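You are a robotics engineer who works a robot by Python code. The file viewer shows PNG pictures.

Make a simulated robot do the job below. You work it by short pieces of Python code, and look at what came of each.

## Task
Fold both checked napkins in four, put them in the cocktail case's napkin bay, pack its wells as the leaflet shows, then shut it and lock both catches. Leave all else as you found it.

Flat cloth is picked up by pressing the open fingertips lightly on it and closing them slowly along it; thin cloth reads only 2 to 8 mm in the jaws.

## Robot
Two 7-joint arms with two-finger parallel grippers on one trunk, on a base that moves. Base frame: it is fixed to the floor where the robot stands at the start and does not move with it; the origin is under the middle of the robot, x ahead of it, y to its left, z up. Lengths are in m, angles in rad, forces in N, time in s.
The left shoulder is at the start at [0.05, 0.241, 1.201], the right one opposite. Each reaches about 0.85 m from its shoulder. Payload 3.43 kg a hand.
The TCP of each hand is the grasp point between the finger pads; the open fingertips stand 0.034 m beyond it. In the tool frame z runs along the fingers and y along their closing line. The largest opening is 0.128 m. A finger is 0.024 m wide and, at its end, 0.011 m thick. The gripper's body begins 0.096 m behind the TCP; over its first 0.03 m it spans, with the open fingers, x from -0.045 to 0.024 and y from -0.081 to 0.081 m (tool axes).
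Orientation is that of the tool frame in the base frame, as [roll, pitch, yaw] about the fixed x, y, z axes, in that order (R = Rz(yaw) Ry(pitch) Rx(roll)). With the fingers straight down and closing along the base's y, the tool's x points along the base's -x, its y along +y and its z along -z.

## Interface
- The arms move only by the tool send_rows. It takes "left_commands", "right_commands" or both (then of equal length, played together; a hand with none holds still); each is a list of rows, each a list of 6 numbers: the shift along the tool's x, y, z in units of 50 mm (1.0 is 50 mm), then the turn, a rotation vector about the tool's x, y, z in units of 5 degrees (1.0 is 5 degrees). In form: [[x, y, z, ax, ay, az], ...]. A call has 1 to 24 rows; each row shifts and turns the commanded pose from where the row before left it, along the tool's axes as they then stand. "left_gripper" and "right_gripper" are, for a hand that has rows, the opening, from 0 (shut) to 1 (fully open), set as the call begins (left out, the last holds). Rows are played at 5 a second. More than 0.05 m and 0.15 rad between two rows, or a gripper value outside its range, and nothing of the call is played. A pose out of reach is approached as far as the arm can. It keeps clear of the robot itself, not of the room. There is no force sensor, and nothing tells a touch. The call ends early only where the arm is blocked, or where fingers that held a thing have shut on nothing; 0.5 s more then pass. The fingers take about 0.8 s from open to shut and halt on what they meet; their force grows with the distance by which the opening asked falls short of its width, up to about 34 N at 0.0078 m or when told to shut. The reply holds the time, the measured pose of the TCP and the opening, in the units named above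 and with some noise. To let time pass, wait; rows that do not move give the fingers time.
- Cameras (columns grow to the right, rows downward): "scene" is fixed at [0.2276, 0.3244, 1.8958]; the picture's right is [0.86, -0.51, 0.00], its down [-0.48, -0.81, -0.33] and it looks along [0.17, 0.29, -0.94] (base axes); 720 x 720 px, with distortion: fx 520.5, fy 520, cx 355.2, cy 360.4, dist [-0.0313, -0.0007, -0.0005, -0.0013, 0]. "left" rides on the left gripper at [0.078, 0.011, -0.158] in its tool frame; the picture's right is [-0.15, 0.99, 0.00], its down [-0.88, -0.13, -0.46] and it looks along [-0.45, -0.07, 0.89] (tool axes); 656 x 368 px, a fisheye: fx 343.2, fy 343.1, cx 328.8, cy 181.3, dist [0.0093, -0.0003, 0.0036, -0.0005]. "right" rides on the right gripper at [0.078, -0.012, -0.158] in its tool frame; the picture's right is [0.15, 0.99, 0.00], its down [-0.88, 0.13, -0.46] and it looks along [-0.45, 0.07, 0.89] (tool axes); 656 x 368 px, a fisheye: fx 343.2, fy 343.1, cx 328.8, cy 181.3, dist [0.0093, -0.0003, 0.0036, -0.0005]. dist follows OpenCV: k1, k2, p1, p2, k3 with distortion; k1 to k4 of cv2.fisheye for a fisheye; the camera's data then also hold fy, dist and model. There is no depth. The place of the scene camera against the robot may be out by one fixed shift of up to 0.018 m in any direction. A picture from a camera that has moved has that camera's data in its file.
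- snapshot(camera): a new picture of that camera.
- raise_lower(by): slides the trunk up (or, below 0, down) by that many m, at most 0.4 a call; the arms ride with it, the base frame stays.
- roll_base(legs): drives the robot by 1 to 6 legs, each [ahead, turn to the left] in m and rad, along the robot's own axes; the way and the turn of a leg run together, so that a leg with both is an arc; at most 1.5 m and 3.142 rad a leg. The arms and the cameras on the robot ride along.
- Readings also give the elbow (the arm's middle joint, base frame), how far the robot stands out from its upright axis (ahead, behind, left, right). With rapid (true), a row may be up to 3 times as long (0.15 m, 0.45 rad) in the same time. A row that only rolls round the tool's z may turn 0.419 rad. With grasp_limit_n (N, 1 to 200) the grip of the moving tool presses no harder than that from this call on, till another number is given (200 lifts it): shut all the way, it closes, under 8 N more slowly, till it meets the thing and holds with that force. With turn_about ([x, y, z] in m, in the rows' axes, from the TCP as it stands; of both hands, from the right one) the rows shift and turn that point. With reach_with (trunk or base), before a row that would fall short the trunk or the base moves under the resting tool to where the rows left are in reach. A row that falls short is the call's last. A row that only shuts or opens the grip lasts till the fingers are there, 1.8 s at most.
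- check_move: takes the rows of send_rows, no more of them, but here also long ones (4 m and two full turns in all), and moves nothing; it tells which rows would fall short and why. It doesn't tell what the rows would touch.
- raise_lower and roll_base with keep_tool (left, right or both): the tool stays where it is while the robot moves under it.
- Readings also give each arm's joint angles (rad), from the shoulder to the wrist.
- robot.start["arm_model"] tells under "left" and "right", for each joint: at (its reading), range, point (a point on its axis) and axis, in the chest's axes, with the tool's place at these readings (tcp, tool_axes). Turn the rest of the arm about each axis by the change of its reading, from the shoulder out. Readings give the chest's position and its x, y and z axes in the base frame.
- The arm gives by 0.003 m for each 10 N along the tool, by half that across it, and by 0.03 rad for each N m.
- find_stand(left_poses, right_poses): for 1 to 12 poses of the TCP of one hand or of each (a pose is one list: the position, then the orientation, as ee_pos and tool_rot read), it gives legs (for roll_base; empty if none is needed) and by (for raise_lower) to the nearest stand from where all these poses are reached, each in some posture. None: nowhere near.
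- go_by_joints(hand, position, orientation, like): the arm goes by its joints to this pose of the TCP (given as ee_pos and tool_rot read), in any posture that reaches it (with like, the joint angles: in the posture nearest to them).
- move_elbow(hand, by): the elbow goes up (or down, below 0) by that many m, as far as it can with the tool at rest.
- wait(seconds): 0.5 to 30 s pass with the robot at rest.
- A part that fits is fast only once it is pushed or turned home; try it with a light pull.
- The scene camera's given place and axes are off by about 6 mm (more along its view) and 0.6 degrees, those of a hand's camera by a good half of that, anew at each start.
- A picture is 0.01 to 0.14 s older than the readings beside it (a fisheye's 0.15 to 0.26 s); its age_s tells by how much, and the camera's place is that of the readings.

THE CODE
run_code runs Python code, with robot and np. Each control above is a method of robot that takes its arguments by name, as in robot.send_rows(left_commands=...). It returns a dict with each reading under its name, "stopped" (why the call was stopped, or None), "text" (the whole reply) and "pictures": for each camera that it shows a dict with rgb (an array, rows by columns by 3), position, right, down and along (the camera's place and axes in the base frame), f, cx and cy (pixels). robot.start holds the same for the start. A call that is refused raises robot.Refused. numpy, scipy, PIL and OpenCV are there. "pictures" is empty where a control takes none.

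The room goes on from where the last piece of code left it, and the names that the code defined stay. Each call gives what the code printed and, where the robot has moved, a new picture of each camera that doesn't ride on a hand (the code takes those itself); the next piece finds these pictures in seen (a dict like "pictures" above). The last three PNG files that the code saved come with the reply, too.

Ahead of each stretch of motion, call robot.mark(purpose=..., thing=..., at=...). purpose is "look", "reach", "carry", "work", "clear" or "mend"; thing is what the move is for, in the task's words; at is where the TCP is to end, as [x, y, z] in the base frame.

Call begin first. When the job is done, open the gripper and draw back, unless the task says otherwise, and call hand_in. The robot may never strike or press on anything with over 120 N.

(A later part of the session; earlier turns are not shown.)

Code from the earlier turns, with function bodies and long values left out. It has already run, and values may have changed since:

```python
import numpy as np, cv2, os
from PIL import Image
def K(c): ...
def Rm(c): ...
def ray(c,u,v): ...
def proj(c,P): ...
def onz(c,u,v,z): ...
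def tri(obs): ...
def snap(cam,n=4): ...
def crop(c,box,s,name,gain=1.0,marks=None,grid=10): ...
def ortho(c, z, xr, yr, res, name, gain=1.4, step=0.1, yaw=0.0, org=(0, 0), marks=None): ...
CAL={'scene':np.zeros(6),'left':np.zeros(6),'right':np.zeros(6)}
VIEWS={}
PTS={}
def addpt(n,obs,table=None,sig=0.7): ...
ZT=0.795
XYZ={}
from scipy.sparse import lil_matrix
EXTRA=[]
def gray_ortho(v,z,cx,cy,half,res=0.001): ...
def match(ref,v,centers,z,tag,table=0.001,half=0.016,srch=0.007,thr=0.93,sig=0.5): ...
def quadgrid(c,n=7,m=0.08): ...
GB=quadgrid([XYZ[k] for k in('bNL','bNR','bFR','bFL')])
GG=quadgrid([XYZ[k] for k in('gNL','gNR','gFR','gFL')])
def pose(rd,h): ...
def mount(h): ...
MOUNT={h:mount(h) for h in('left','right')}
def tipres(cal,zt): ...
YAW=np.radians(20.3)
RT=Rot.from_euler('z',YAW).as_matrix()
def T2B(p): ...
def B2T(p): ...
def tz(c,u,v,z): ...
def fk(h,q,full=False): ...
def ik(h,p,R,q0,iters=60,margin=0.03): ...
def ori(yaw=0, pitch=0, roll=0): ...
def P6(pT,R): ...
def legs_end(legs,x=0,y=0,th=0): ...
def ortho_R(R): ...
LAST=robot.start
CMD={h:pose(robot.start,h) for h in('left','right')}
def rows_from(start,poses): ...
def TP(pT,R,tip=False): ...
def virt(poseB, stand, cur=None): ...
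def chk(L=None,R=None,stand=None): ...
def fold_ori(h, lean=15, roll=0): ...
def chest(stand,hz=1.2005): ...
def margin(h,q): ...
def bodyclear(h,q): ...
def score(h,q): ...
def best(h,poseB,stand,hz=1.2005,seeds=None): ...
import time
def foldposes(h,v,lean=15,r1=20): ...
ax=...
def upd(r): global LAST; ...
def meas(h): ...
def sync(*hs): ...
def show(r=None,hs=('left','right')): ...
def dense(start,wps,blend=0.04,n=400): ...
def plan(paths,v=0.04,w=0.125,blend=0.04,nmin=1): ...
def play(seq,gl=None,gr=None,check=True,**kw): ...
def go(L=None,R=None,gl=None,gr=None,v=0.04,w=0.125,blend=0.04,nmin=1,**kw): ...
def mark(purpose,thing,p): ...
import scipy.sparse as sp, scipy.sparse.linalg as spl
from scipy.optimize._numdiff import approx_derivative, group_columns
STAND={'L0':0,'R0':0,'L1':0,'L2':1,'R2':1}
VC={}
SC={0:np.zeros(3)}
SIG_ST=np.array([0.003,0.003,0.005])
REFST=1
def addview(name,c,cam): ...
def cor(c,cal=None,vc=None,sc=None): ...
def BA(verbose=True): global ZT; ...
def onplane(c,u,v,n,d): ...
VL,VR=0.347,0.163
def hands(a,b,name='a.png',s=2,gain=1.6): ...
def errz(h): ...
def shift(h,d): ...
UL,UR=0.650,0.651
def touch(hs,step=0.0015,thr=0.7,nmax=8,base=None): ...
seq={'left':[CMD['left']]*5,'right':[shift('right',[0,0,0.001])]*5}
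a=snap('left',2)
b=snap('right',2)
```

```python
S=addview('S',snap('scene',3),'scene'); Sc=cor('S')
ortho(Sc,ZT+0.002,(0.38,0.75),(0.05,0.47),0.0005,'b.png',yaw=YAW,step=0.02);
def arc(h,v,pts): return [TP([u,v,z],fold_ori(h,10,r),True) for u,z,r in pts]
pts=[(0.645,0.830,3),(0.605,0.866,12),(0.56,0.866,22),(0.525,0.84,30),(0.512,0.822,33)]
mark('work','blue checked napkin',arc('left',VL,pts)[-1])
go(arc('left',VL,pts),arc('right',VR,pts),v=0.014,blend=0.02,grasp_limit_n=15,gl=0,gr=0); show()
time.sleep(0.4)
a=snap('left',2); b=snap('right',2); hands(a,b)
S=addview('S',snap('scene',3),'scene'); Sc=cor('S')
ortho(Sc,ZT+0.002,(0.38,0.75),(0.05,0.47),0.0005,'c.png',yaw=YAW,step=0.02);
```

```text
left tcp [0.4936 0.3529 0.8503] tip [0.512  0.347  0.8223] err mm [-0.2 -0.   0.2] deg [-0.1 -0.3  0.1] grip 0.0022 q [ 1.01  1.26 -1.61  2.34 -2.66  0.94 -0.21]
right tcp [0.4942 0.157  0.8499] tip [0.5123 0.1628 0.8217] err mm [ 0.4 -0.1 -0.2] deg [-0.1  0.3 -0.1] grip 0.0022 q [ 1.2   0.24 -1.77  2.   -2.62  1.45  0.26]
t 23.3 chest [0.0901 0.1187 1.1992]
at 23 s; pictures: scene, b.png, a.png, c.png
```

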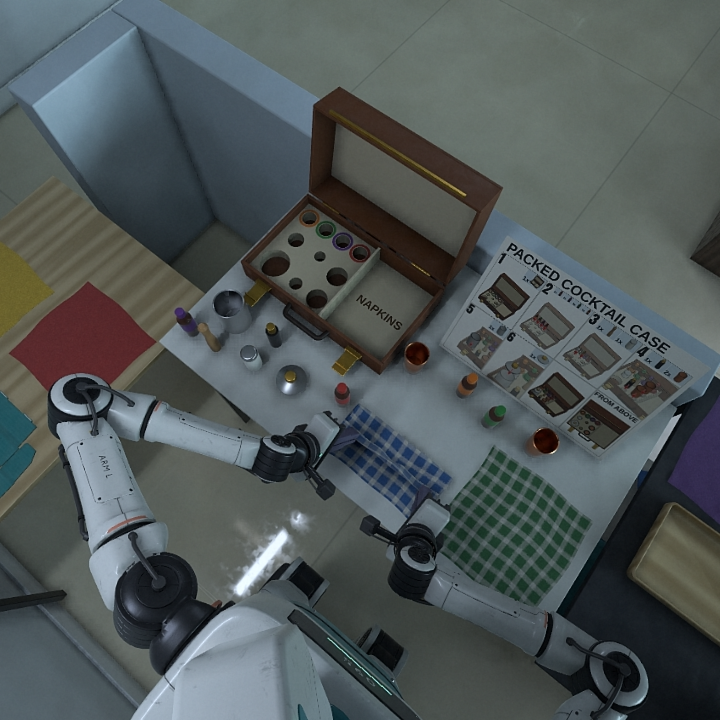

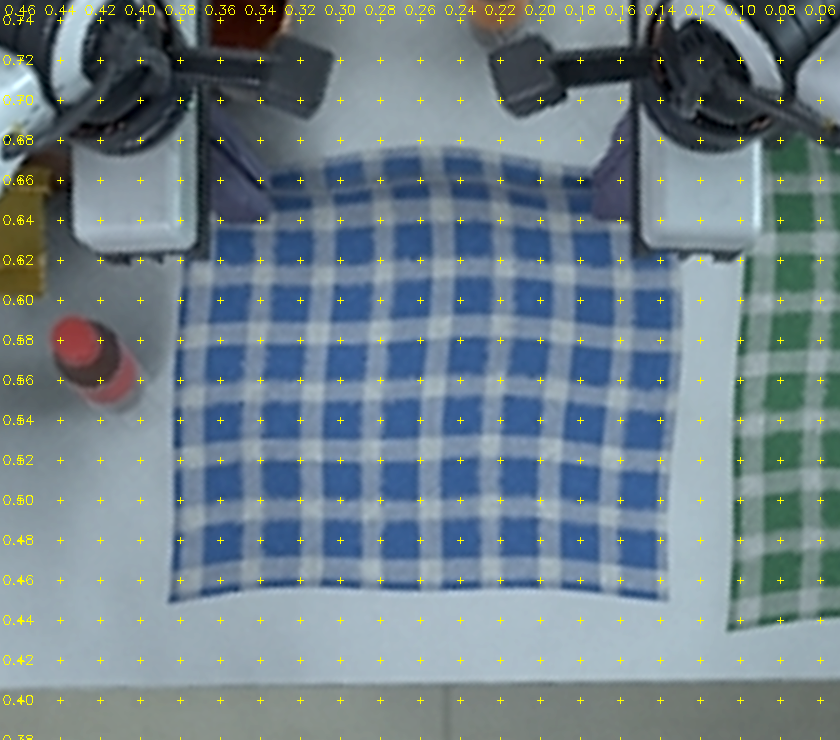

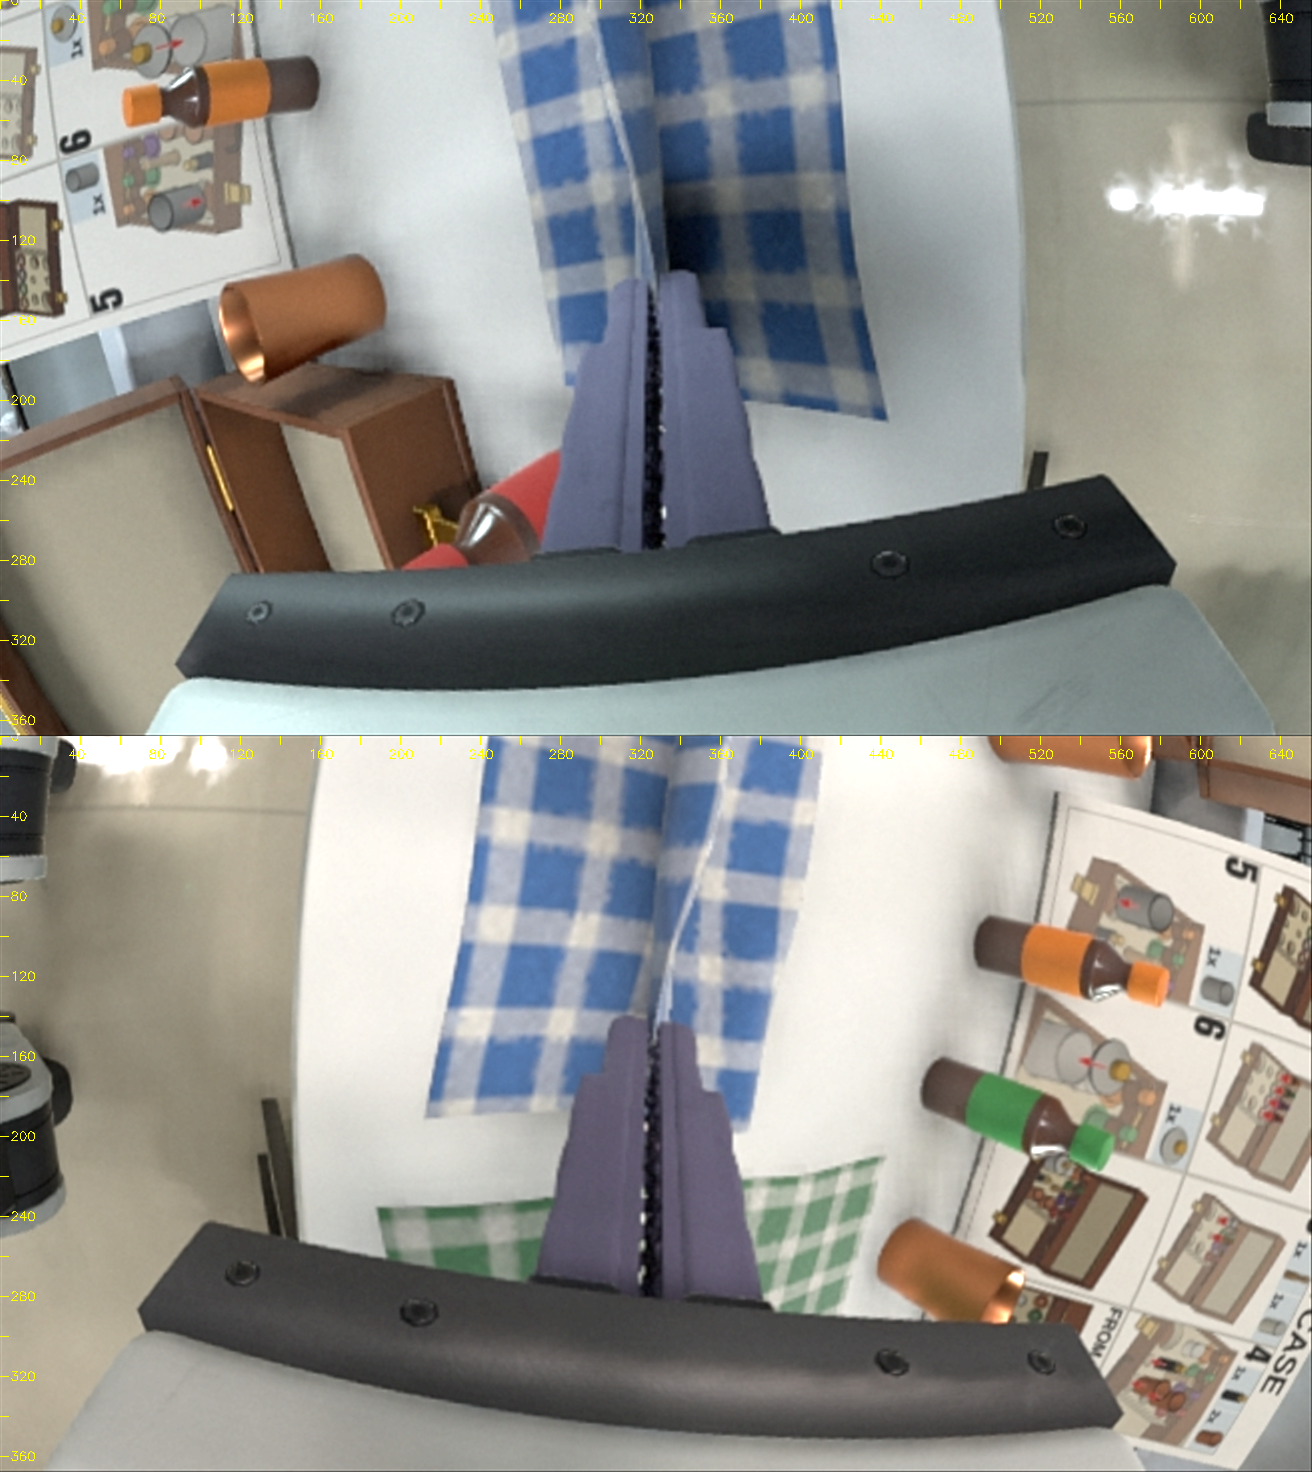

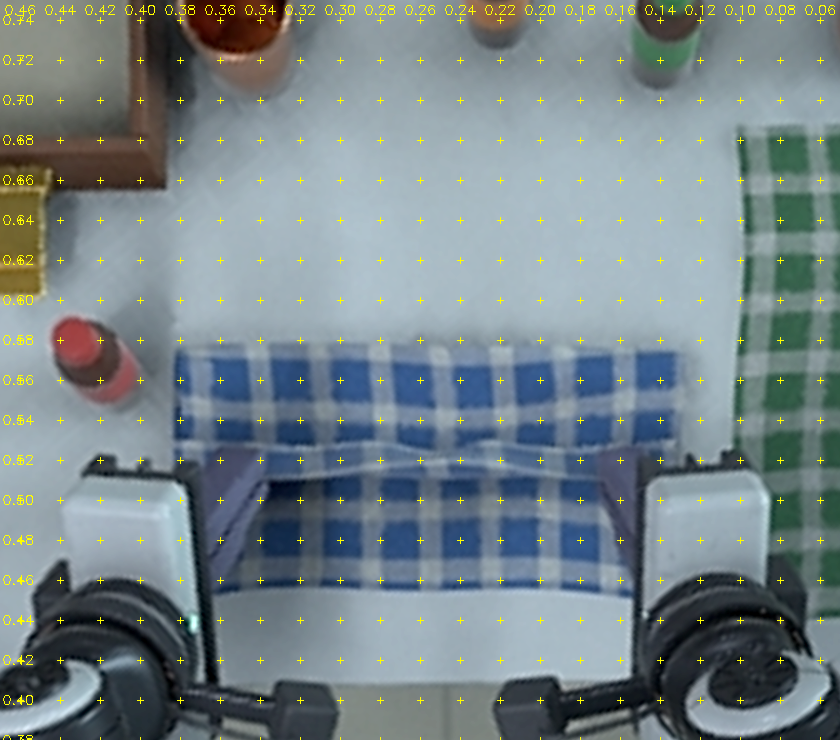

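```python
pts=[(0.507,0.826,24)]
mark('work','blue checked napkin',arc('left',VL,pts)[-1])
go(arc('left',VL,pts),arc('right',VR,pts),nmin=3,gl=0.055,gr=0.055); show()
time.sleep(0.5)
a=snap('left',2); b=snap('right',2); hands(a,b)
def top(name='c.png',xr=(0.38,0.75),yr=(0.05,0.47),res=0.0005,z=None):
    addview('S',snap('scene',3),'scene'); ortho(cor('S'),z or ZT+0.004,xr,yr,res,name,yaw=YAW,step=0.02)
top()
```

```text
left tcp [0.493  0.3529 0.8569] tip [0.5067 0.3471 0.8263] err mm [-0.3 -0.   0.3] deg [ 0.2 -0.1  0.1] grip 0.0552 q [ 1.11  1.23 -1.58  2.28 -2.32  1.02 -0.37]
right tcp [0.4941 0.1568 0.8566] tip [0.5077 0.1628 0.826 ] err mm [ 0.7 -0.3  0. ] deg [ 0.1  0.  -0.1] grip 0.0552 q [ 1.23  0.26 -1.68  1.95 -2.4   1.4   0.17]
t 24.6 chest [0.0902 0.1187 1.1992]
at 25 s; pictures: scene, a.png, c.png
```

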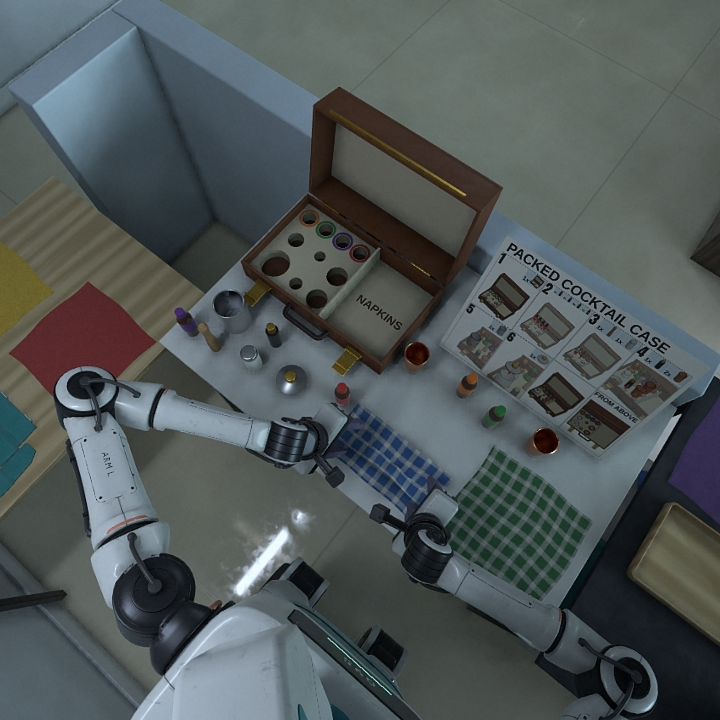

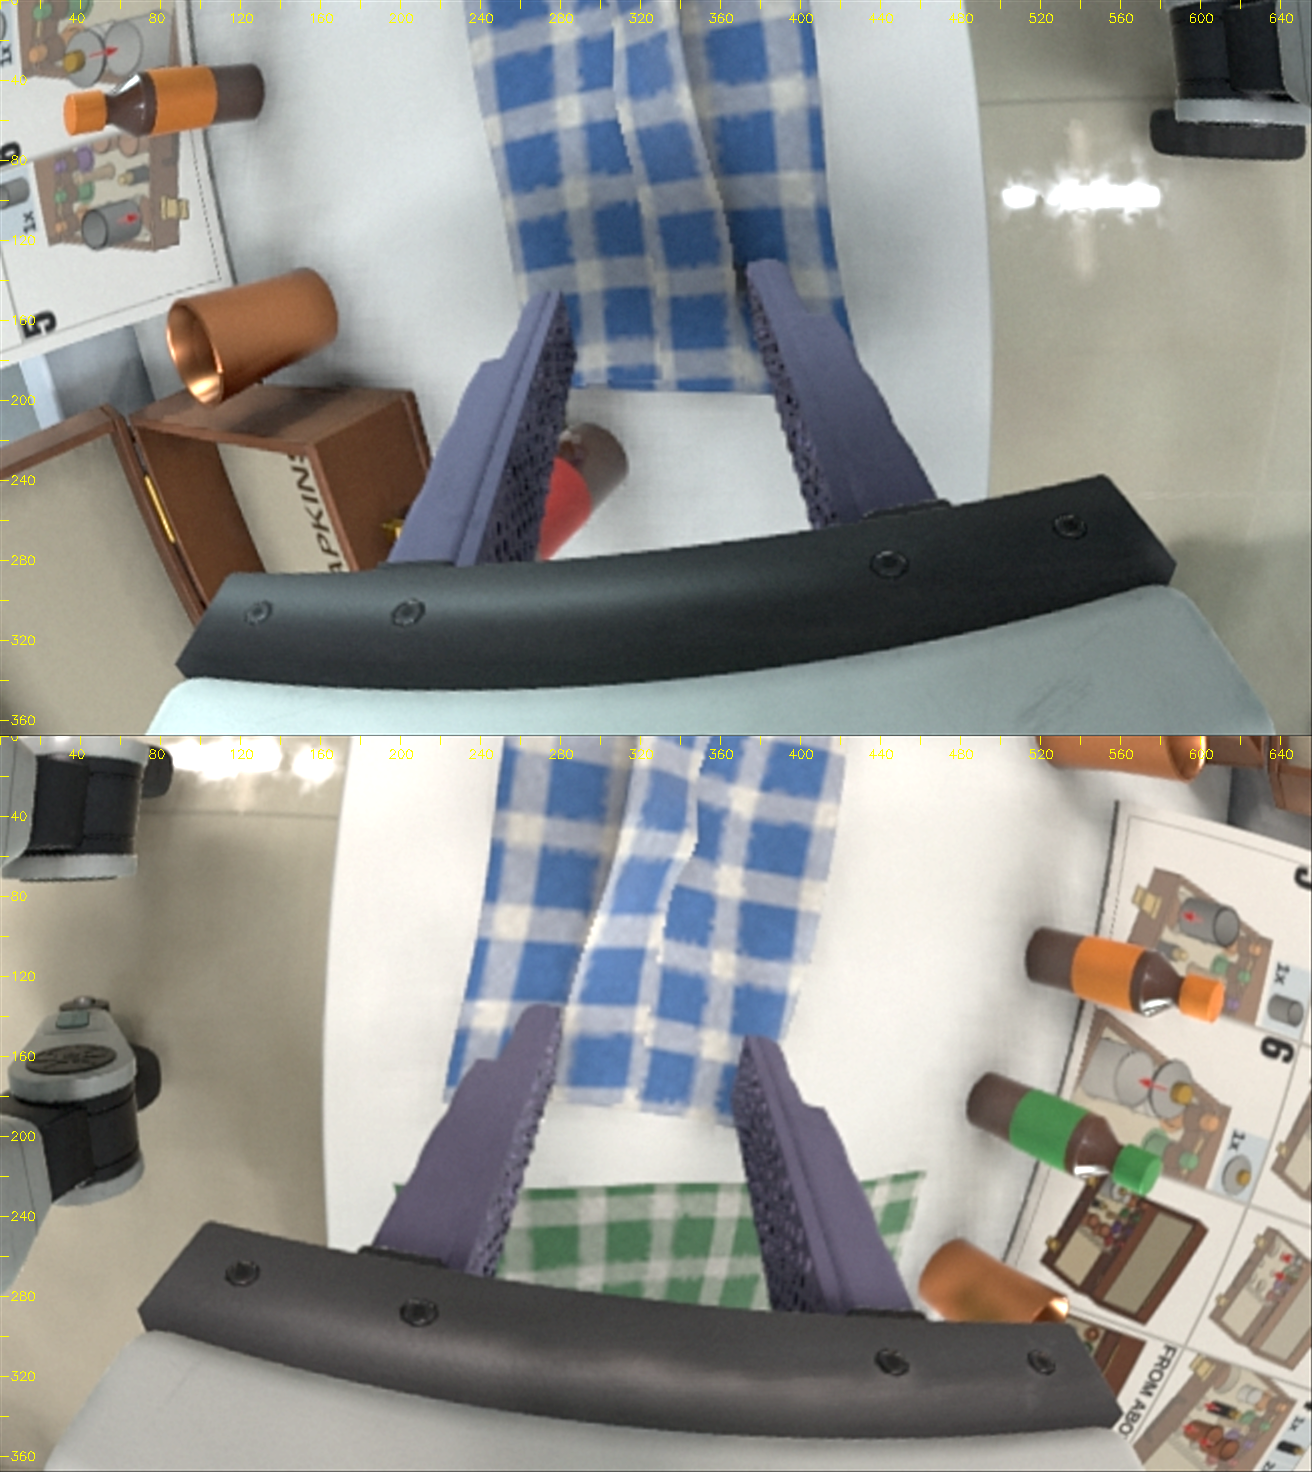

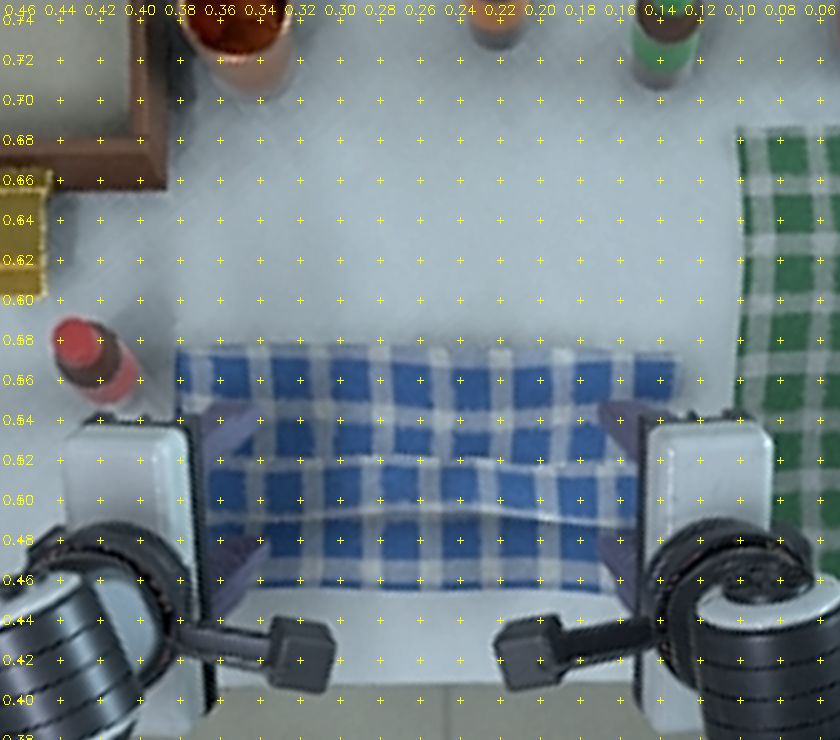

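```python
addview('L5',snap('left',4),'left'); addview('R5',snap('right',4),'right'); addview('S5',snap('scene',8),'scene')
FL=TP([0.487,0.352,0.822],fold_ori('left',5,0),True); FR=TP([0.487,0.158,0.822],fold_ori('right',5,0),True)
mark('mend','blue checked napkin',FL)
go(FL,FR,gl=0.09,gr=0.09,v=0.025); show()
time.sleep(0.6)
a1=robot.snapshot(camera='left')['pictures']['left']
addview('L6',snap('left',4),'left'); addview('R6',snap('right',4),'right')
print(a1['position'],VIEWS['L6']['position'],np.abs(a1['rgb'].astype(float)-VIEWS['L6']['rgb']).mean())
Image.fromarray(np.vstack([crop(VIEWS['L5'],(200,20,460,220),4,None,1.5),crop(VIEWS['L6'],(160,20,420,220),4,None,1.5)])).save('a.png')
Image.fromarray(np.vstack([crop(VIEWS['R5'],(200,20,460,220),4,None,1.1),crop(VIEWS['R6'],(240,20,500,220),4,None,1.1)])).save('b.png')
```

```text
left tcp [0.4862 0.3549 0.8567] tip [0.4862 0.3518 0.8228] err mm [-0.8 -0.1  0.8] deg [-0.1 -0.  -0.1] grip 0.09 q [ 1.26  1.02 -1.56  2.   -1.78  1.34 -0.58]
right tcp [0.4869 0.1551 0.8563] tip [0.487  0.1581 0.8224] err mm [-0.1  0.1  0.4] deg [ 0.1 -0.2  0.2] grip 0.09 q [ 1.24  0.19 -1.54  1.64 -1.88  1.47 -0.12]
t 26.2 chest [0.09   0.1188 1.2001]
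[0.3446 0.438  1.0204] [0.3446 0.438  1.0204] 1.1695400870448922
at 26 s; pictures: scene, a.png, b.png
```

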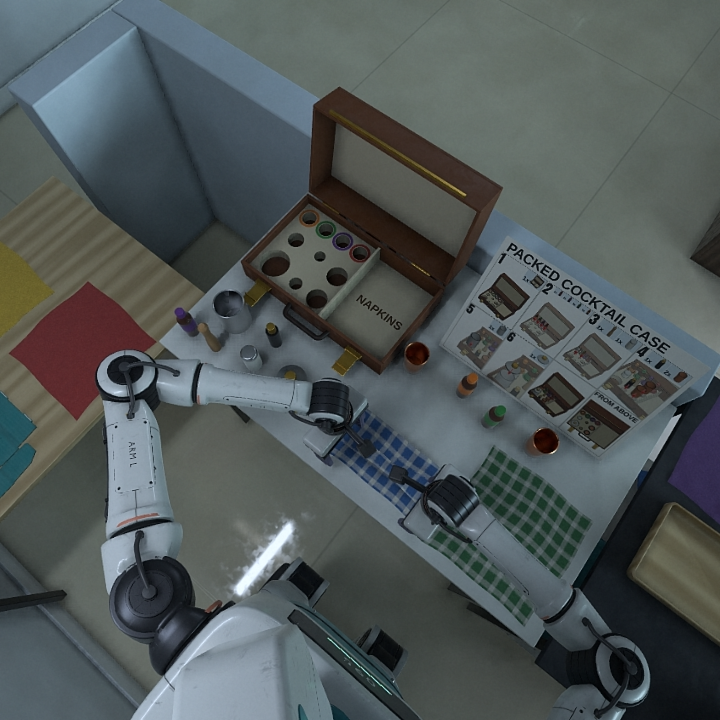

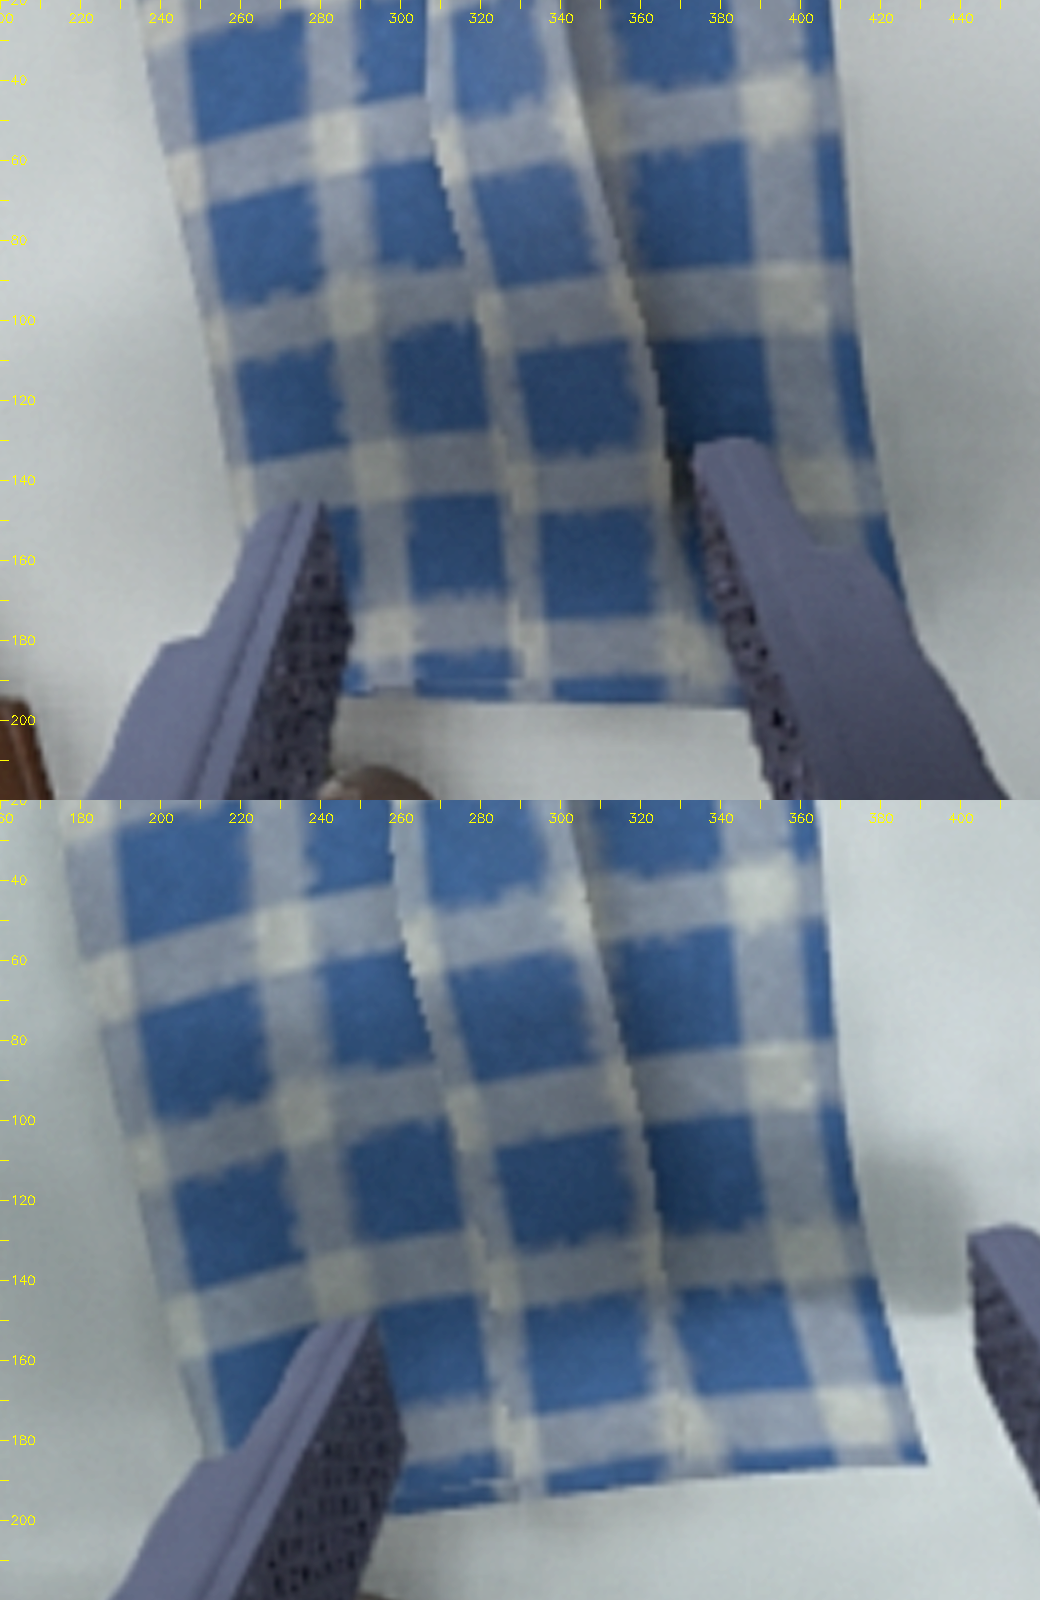

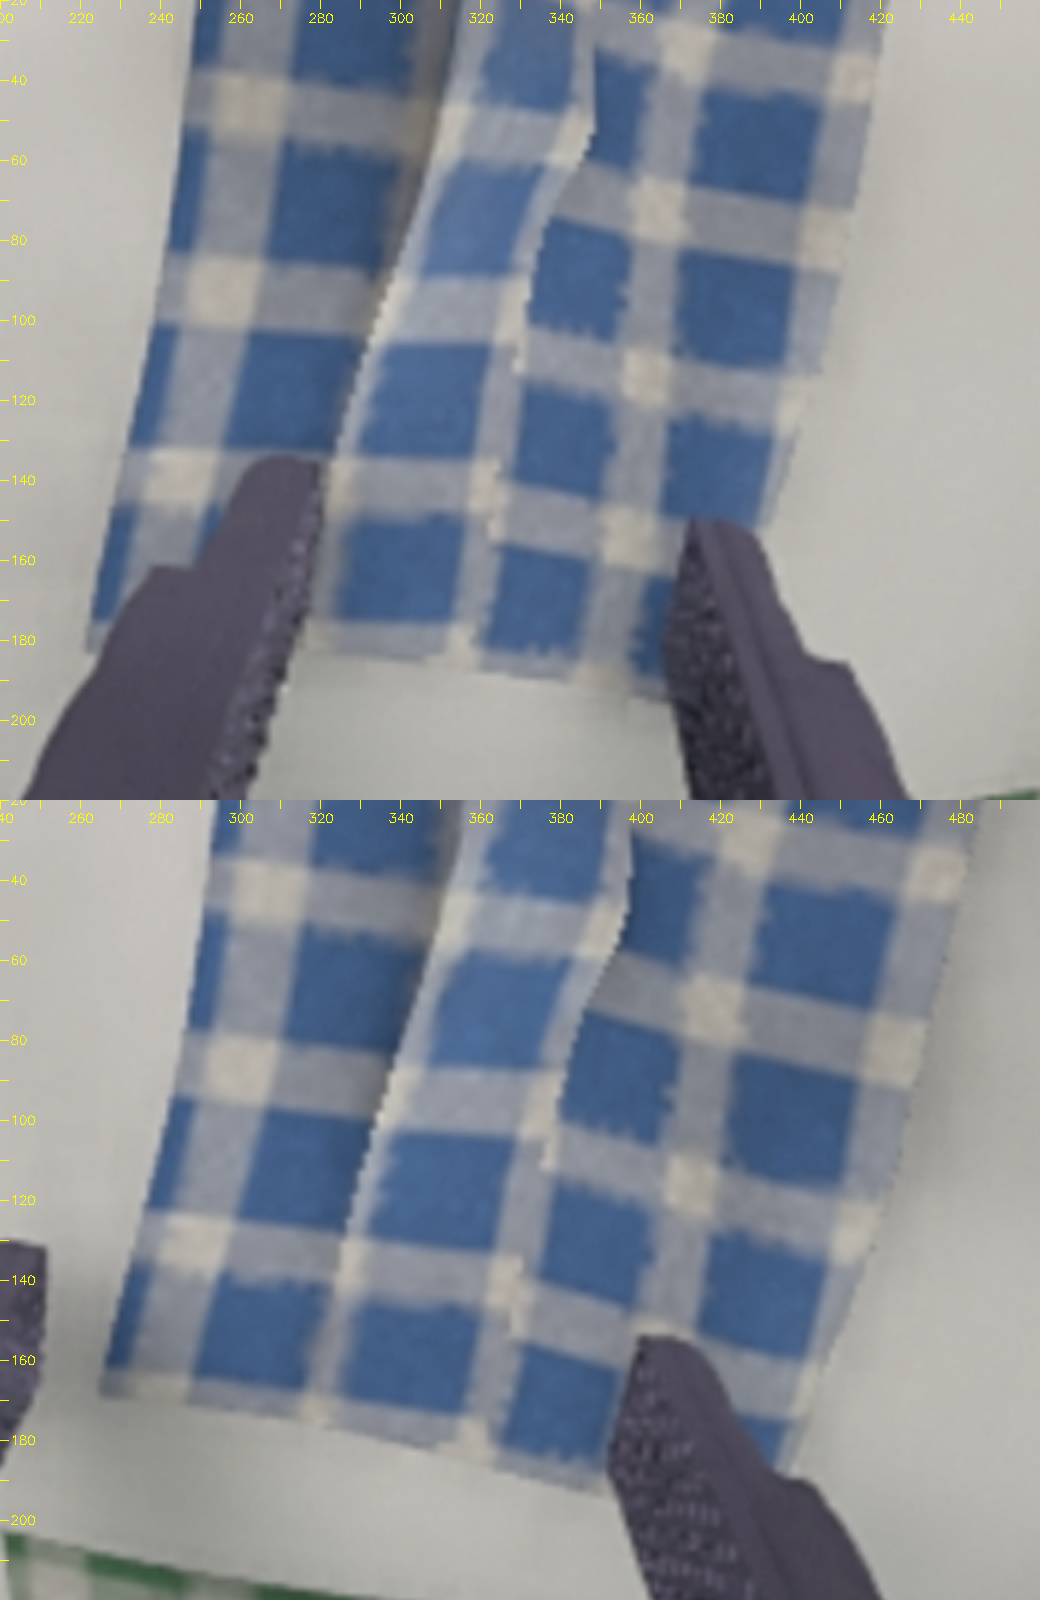

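```python
import inspect
STALE={'L1':4,'L3':6,'R3':6,'L2':2,'R2':2,'L4':1.5,'R4':1.5}
src_old="[[0.0004]*3+[0.001]*3]*len(hv)"
def BA(verbose=True):
    global ZT
    names=[n for n in PTS if len(PTS[n]['obs'])>=2]
    byv={}
    for i,n in enumerate(names):
        for o in PTS[n]['obs']: byv.setdefault(o[0],[]).append((i,o[1],o[2],o[3]))
    byv={k:np.array(v) for k,v in byv.items()}
    hv=[v for v in byv if VIEWS[v]['cam']!='scene']; sts=sorted({STAND[v] for v in hv}-{REFST})
    x0=[CAL['scene'],CAL['left'],CAL['right'],[ZT]]+[SC.get(s,np.zeros(3)) for s in sts]+[VC.get(v,np.zeros(6)) for v in hv]
    n1=19+3*len(sts); n0=n1+6*len(hv)
    for n in names:
        p=PTS[n]
        if n in XYZ: x0.append(XYZ[n])
        elif p['table'] is not None: x0.append(onz(cor(p['obs'][0][0]),p['obs'][0][1],p['obs'][0][2],ZT+p['table']))
        else: x0.append(tri([(cor(o[0]),o[1],o[2]) for o in p['obs']])[0])
    x0=np.concatenate(x0)
    ti=np.array([i for i,n in enumerate(names) if PTS[n]['table'] is not None],int); to=np.array([PTS[names[i]]['table'] for i in ti])
    sg=np.concatenate([[0.012]*3,[0.007]*3,[0.0025]*3,[0.006]*3,[0.0025]*3,[0.006]*3,[1e3]]+[SIG_ST]*len(sts)+[np.array([0.0005]*3+[0.0015]*3)*STALE.get(v,1) for v in hv])
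    def unp(x): return {'scene':x[:6],'left':x[6:12],'right':x[12:18]},{v:x[n1+6*i:n1+6*i+6] for i,v in enumerate(hv)},{s:x[19+3*i:22+3*i] for i,s in enumerate(sts)}
    def f(x):
        cal,vc,sc=unp(x); X=x[n0:].reshape(-1,3); r=[x[:n0]/sg]
        for v,a in byv.items(): r.append(((proj(cor(v,cal,vc,sc),X[a[:,0].astype(int)])-a[:,1:3])/a[:,3:4]).ravel())
        r.append((X[ti,2]-x[18]-to)/0.0007)
        for e in EXTRA: r.append(np.ravel(e(cal,x[18])))
        return np.concatenate(r)
    m=len(f(x0)); J=lil_matrix((m,len(x0)),dtype=int); J[:,:n1]=1; k=n0
    for i in range(n0): J[i,i]=1
    for v,a in byv.items():
        if v in hv: j=n1+6*hv.index(v); J[k:k+2*len(a),j:j+6]=1
        for i in a[:,0].astype(int): J[k:k+2,n0+3*i:n0+3+3*i]=1; k+=2
    for i in ti: J[k,n0+3*i+2]=1; k+=1
    J=J.tocsc(); g=group_columns(J); x=x0.copy()
    for it in range(10):
        r=f(x); w=(1+(r/1.5)**2)**-0.25; w[:n0]=1
        Jm=sp.diags(w)@approx_derivative(f,x,method='2-point',abs_step=1e-6,sparsity=(J,g))
        H=(Jm.T@Jm).tocsc(); dx=spl.spsolve(H,-Jm.T@(w*r)); x=x+dx
        if np.abs(dx).max()<1e-5: break
    cal,vc,sc=unp(x); CAL.update(cal); VC.update(vc); SC.clear(); SC.update(sc); ZT=x[18]
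    for i,n in enumerate(names): XYZ[n]=x[n0+3*i:n0+3+3*i]
    if verbose:
        lu=spl.splu(H); sd=np.sqrt([lu.solve(np.eye(1,len(x),i)[0])[i] for i in range(n1)])
        for j,kk in enumerate(CAL): print(kk,(CAL[kk]*1000).round(1),'+-',(sd[6*j:6*j+6]*1000).round(1))
        print('ZT %.4f +- %.4f'%(ZT,sd[18]),'stands',{s:(SC[s]*1000).round(1) for s in sts},(sd[19:]*1000).round(1))
        for v,a in byv.items():
            if verbose is not True and v not in verbose: continue
            e=proj(cor(v),x[n0:].reshape(-1,3)[a[:,0].astype(int)])-a[:,1:3]
            print(v,len(a),'rms %.2f'%np.sqrt((e**2).mean()),'worst',names[int(a[np.argmax((e**2).sum(1)),0])],np.abs(e).max().round(1),(VC.get(v,np.zeros(1))*1000).round(1))
for v in('R5','R6'): print(v,match('S0',v,GG,ZT+.001,'mg',half=0.012))
BA(); print(tipres(CAL,ZT))
def sweep(va,vb,xr,yr,zs,res=0.0005,win=13):
    C=[]
    for z in zs:
        A=ortho(cor(va),z,xr,yr,res,None,gain=1,step=0,yaw=YAW)[...,0].astype(np.float32); B=ortho(cor(vb),z,xr,yr,res,None,gain=1,step=0,yaw=YAW)[...,0].astype(np.float32)
        A=cv2.GaussianBlur(A,(0,0),1);B=cv2.GaussianBlur(B,(0,0),1)
        bf=lambda X:cv2.blur(X,(win,2*win+1))
        ma,mb=bf(A),bf(B); C.append((bf(A*B)-ma*mb)/np.sqrt((bf(A*A)-ma*ma+2)*(bf(B*B)-mb*mb+2)))
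    C=np.array(C); return np.array(zs)[C.argmax(0)],C.max(0)
import matplotlib; matplotlib.use('Agg'); import matplotlib.pyplot as plt
fig,ax=plt.subplots(2,2,figsize=(14,14)); zs=np.arange(0.792,0.822,0.0005)
for i,(va,vb,yr) in enumerate([('L5','L6',(0.27,0.40)),('R5','R6',(0.115,0.245))]):
    Z,Cc=sweep(va,vb,(0.44,0.59),yr,zs); Z[Cc<0.9]=np.nan
    ex=[yr[1],yr[0],0.44,0.59]; im=ax[i,0].imshow(Z,extent=ex,cmap='turbo',vmin=0.795,vmax=0.815); plt.colorbar(im,ax=ax[i,0])
    ax[i,1].imshow(ortho(cor(vb),0.804,(0.44,0.59),yr,0.0003,None,step=0,yaw=YAW,gain=1.2),extent=ex)
plt.tight_layout(); plt.savefig('a.png',dpi=95); plt.close()
```

```text
R5 4
R6 4
scene [21.2 -1.4  3.4  1.4  8.   2.6] +- [4.5 4.6 2.7 4.2 4.  2.6]
left [-0.8 -1.7 -3.8  0.4  0.6  1.8] +- [0.7 0.8 1.1 2.2 2.2 2.5]
right [  2.4  -3.8  -3.4   3.5   3.4 -10.9] +- [0.5 0.7 1.1 2.  1.7 2.3]
ZT 0.7976 +- 0.0011 stands {0: array([-0.3,  0.3, -0.6])} [1.  1.1 1.6]
S0 102 rms 0.17 worst red 0.9 [0.]
L0 54 rms 0.15 worst knob 0.7 [ 0.   0.2 -0.  -1.4  0.4 -0.1]
R0 73 rms 0.25 worst orange 2.0 [ 0.  -0.2  0.1  0.4 -0.5 -0.8]
L3 24 rms 0.13 worst mb43 0.5 [-1.  -0.1 -1.8 -0.5  1.5  1.7]
L4 17 rms 0.14 worst cup 0.6 [-0.1 -0.4 -0.1  1.4 -1.1 -0.7]
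R3 26 rms 0.15 worst gNL 0.4 [ 1.   0.4 -4.5 -4.9 -7.6 -3.1]
R4 21 rms 0.23 worst orange 1.0 [-0.1 -0.3  0.3  0.8  0.3 -1. ]
L2 36 rms 0.32 worst orange 2.5 [ 0.4  0.1 -0.5 -0.1  1.2  0.1]
R2 69 rms 0.14 worst red 1.0 [ 0.1 -0.2 -0.4  0.8  0.8  0.2]
L1 52 rms 0.08 worst mg33 0.3 [ 1.3 -0.2  1.   8.9  0.8  6.7]
R6 4 rms 0.32 worst mg42 0.7 [ 0.6 -0.  -0.2 -0.2  1.9  0.3]
R5 4 rms 0.12 worst mg14 0.2 [-0.4  0.   0.1 -0.  -1.2  0.3]
[ 0.2258  0.4419  0.0257 -0.4699 -0.3851  0.3817]
Traceback (most recent call last):
  File "code28", line 62, in <module>
    import matplotlib; matplotlib.use('Agg'); import matplotlib.pyplot as plt
    ^^^^^^^^^^^^^^^^^
ModuleNotFoundError: No module named 'matplotlib'
at 26 s; pictures: none, as the robot has not moved
```

```python
zs=np.arange(0.792,0.822,0.0005); ims=[]
for va,vb,yr in [('L5','L6',(0.27,0.40)),('R5','R6',(0.115,0.245))]:
    Z,Cc=sweep(va,vb,(0.44,0.59),yr,zs)
    col=cv2.applyColorMap((np.clip((Z-0.795)/0.02,0,1)*255).astype(np.uint8),cv2.COLORMAP_TURBO)[...,::-1].copy(); col[Cc<0.9]=0
    o=ortho(cor(vb),0.804,(0.44,0.59),yr,0.0005,None,step=0,yaw=YAW,gain=1.2)
    ims.append(np.hstack([col,o]))
    us=0.59-np.arange(Z.shape[0])*0.0005; vs=yr[1]-np.arange(Z.shape[1])*0.0005
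    for v in np.arange(yr[0]+0.02,yr[1]-0.01,0.02):
        j=np.abs(vs-v)<0.006
        print('%.3f'%v,' '.join(('%5.1f'%(np.median(Z[np.abs(us-u)<0.002][:,j][Cc[np.abs(us-u)<0.002][:,j]>0.9])*1000-800) if (Cc[np.abs(us-u)<0.002][:,j]>0.9).sum()>10 else '    .') for u in np.arange(0.455,0.581,0.0075)))
print('     ',' '.join('%5.0f'%(u*1000) for u in np.arange(0.455,0.581,0.0075)))
Image.fromarray(np.vstack(ims)).resize((1040,1200)).save('a.png')
```

```text
0.290   5.5   6.0   6.0   5.5   4.5  17.0  15.0  10.0   9.0   9.0   7.0   7.0   8.5  10.0  13.5  13.0  10.5
0.310   5.5   6.0   6.0   6.0  11.0  12.5  12.5   8.5   7.0   6.5   6.5   7.0   9.0  10.0  12.5  11.0   9.5
0.330   5.5   5.5   6.0   5.5   9.0   9.5   9.0   8.0   6.5   6.0   7.2   7.0   8.5   8.0  11.5  10.5   8.5
0.350   5.5   5.0   2.0     .     .   8.5   7.0   7.5   7.0   6.5   2.5   4.0  -4.0     .  21.5  19.5  10.5
0.370     .     .     .     .   6.0   8.0   8.0   7.5   8.0   7.5   6.5     .     .     .     .     .     .
0.135     .     .     .     .     .   0.5  -3.5  -2.5   1.5  -0.0  -1.0  -7.5     .     .     .     .     .
0.155   1.0  -0.0  -1.0     .   3.0   3.0   1.5   2.5   1.5  -0.0  -2.0     .     .     .     .     .     .
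0.175   0.5   0.5   0.5  -0.5   3.0   3.5   1.0   1.5   1.0  -0.0   2.5   1.5   5.0   5.0  10.5   9.0   6.5
0.195   0.5   0.5  -0.0  -0.5   7.0   7.5   6.5   2.0   1.0   0.5  -0.5   0.5   2.5   3.0   9.5  10.0   7.5
0.215   0.5   0.5   0.5  -0.0  -1.5  11.5  11.0   5.0   3.0   1.5  -0.0  -0.5   1.2   1.5   2.5  10.0  10.5
        455   462   470   478   485   493   500   508   515   523   530   538   545   553   560   568   575
at 26 s; pictures: a.png
```

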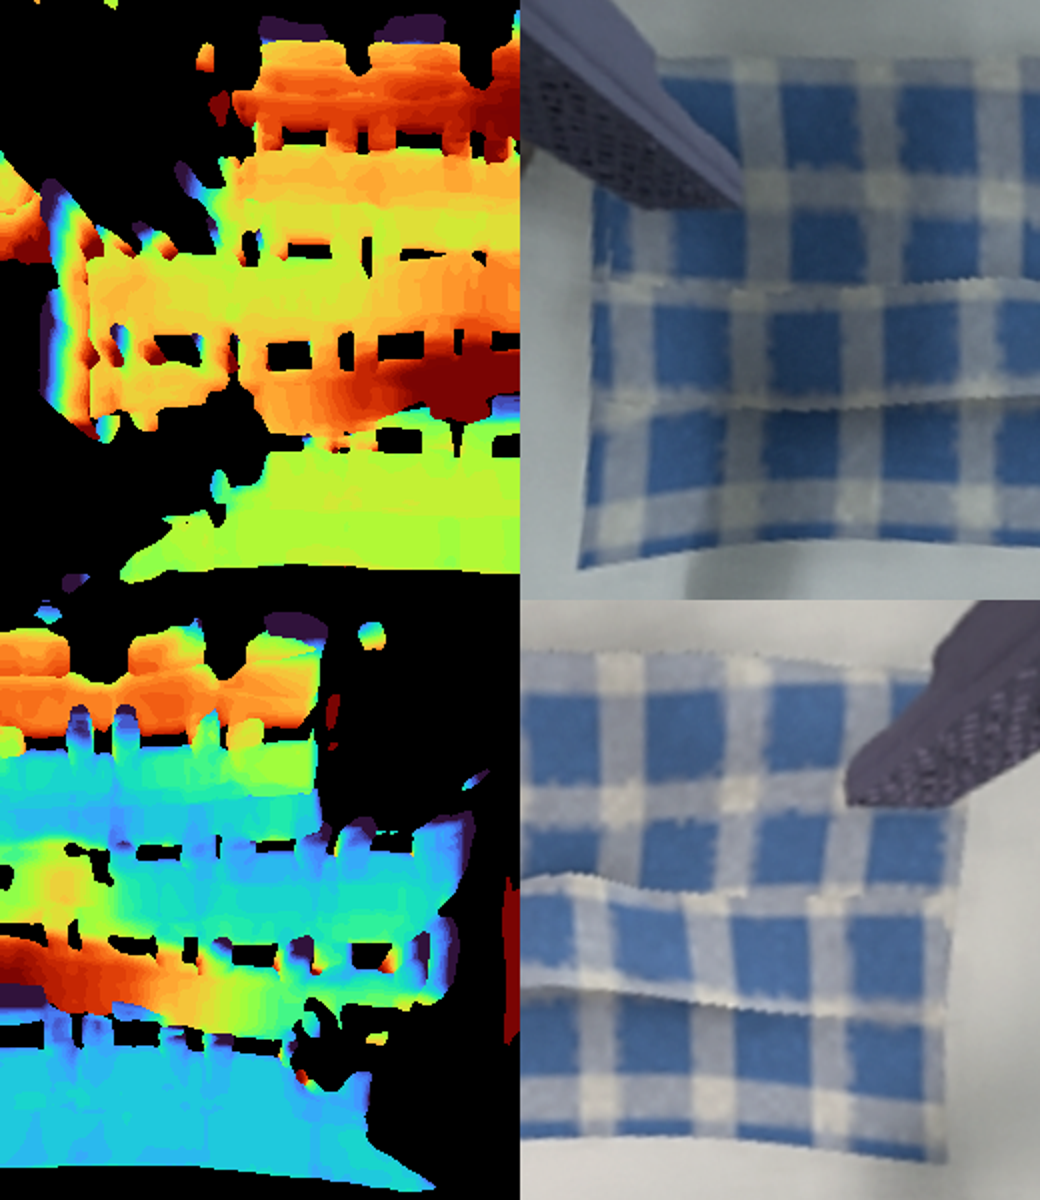

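```python
def rest(): upd(robot.wait(seconds=0.5))
oL,oR=fold_ori('left',10),fold_ori('right',10)
tl=TP([0.5635,0.345,0.8015],oL,True); tr=TP([0.5625,0.165,0.802],oR,True)
mark('mend','blue checked napkin',tl)
go([TP([0.53,0.347,0.832],oL,True),TP([0.5635,0.345,0.828],oL,True),tl],[TP([0.53,0.163,0.832],oR,True),TP([0.5625,0.165,0.828],oR,True),tr],gl=0.036,gr=0.036,v=0.014,blend=0.015); show()
hands(snap('left',2),snap('right',2))
```

```text
left tcp [0.563  0.3511 0.8368] tip [0.563  0.3451 0.8033] err mm [-0.5  0.2  1.8] deg [-0.2 -0.1 -0.2] grip 0.0355 q [ 1.24  0.88 -1.54  1.65 -1.66  1.25 -0.82]
right tcp [0.562  0.1594 0.8374] tip [0.5618 0.1653 0.8039] err mm [-0.5  0.3  1.9] deg [-0.1  0.3 -0.1] grip 0.0355 q [ 1.22  0.15 -1.5   1.33 -1.84  1.35 -0.4 ]
t 29.4 chest [0.0895 0.1186 1.2008]
at 29 s; pictures: scene, a.png
```

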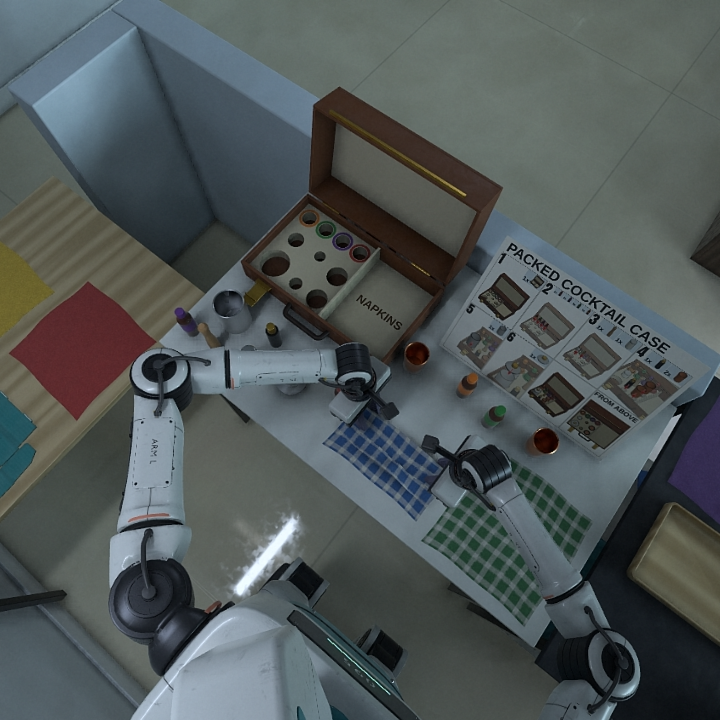

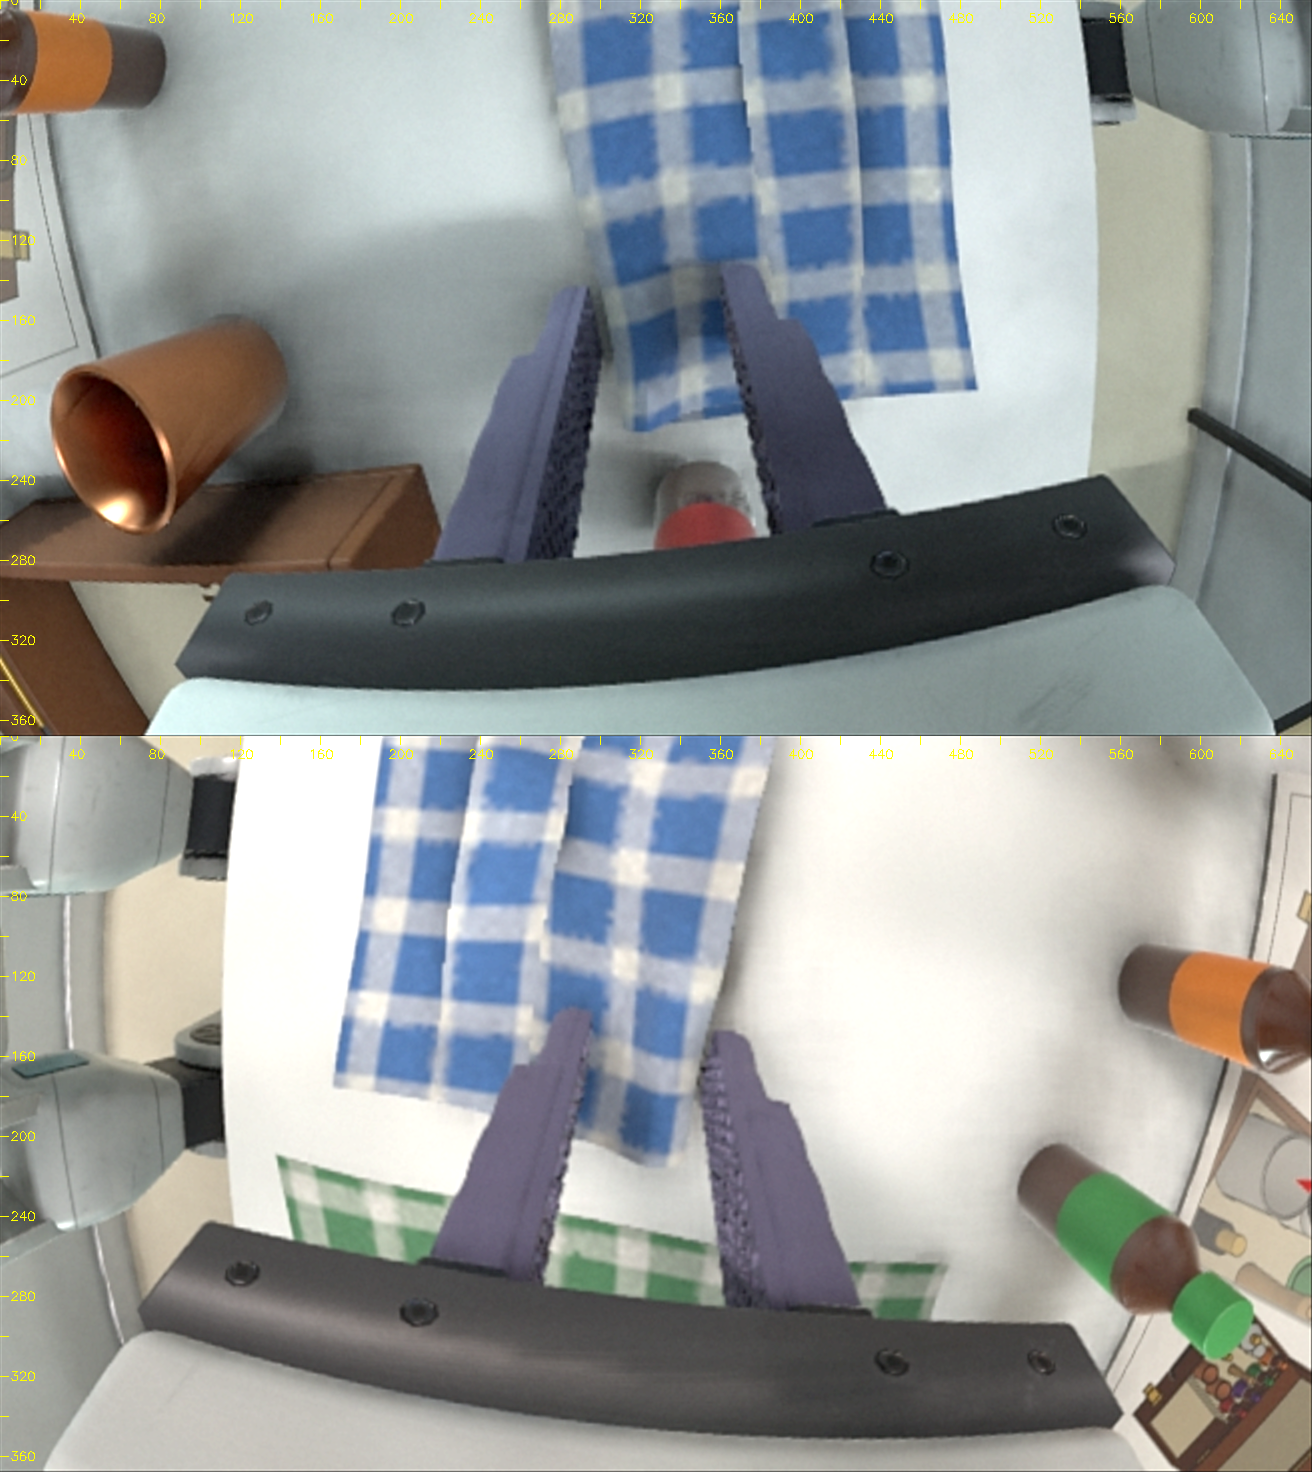

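```python
def pinch(d,n=12,pre=1,lim=7):
    seq={h:[CMD[h]]*pre+[shift(h,np.array(dd)*(i+1)/n) for i in range(n)] for h,dd in d.items()}
    return play(seq,gl=0 if 'left' in d else None,gr=0 if 'right' in d else None,check=False,grasp_limit_n=lim)
pinch({'left':[-0.015,0,0.0003],'right':[-0.015,0,0.0003]}); show()
hands(snap('left',2),snap('right',2))
```

```text
left tcp [0.5489 0.3504 0.837 ] tip [0.5491 0.3445 0.8035] err mm [ 0.4 -0.5  1.7] deg [-0.  -0.3  0. ] grip 0.0029 q [ 1.23  0.92 -1.54  1.71 -1.69  1.24 -0.78]
right tcp [0.5487 0.1605 0.8377] tip [0.5486 0.1665 0.8042] err mm [1.2 1.4 1.9] deg [0.2 0.  0.2] grip 0.0026 q [ 1.22  0.17 -1.51  1.4  -1.85  1.34 -0.36]
t 35.2 chest [0.0897 0.1185 1.2008]
at 35 s; pictures: scene, a.png
```

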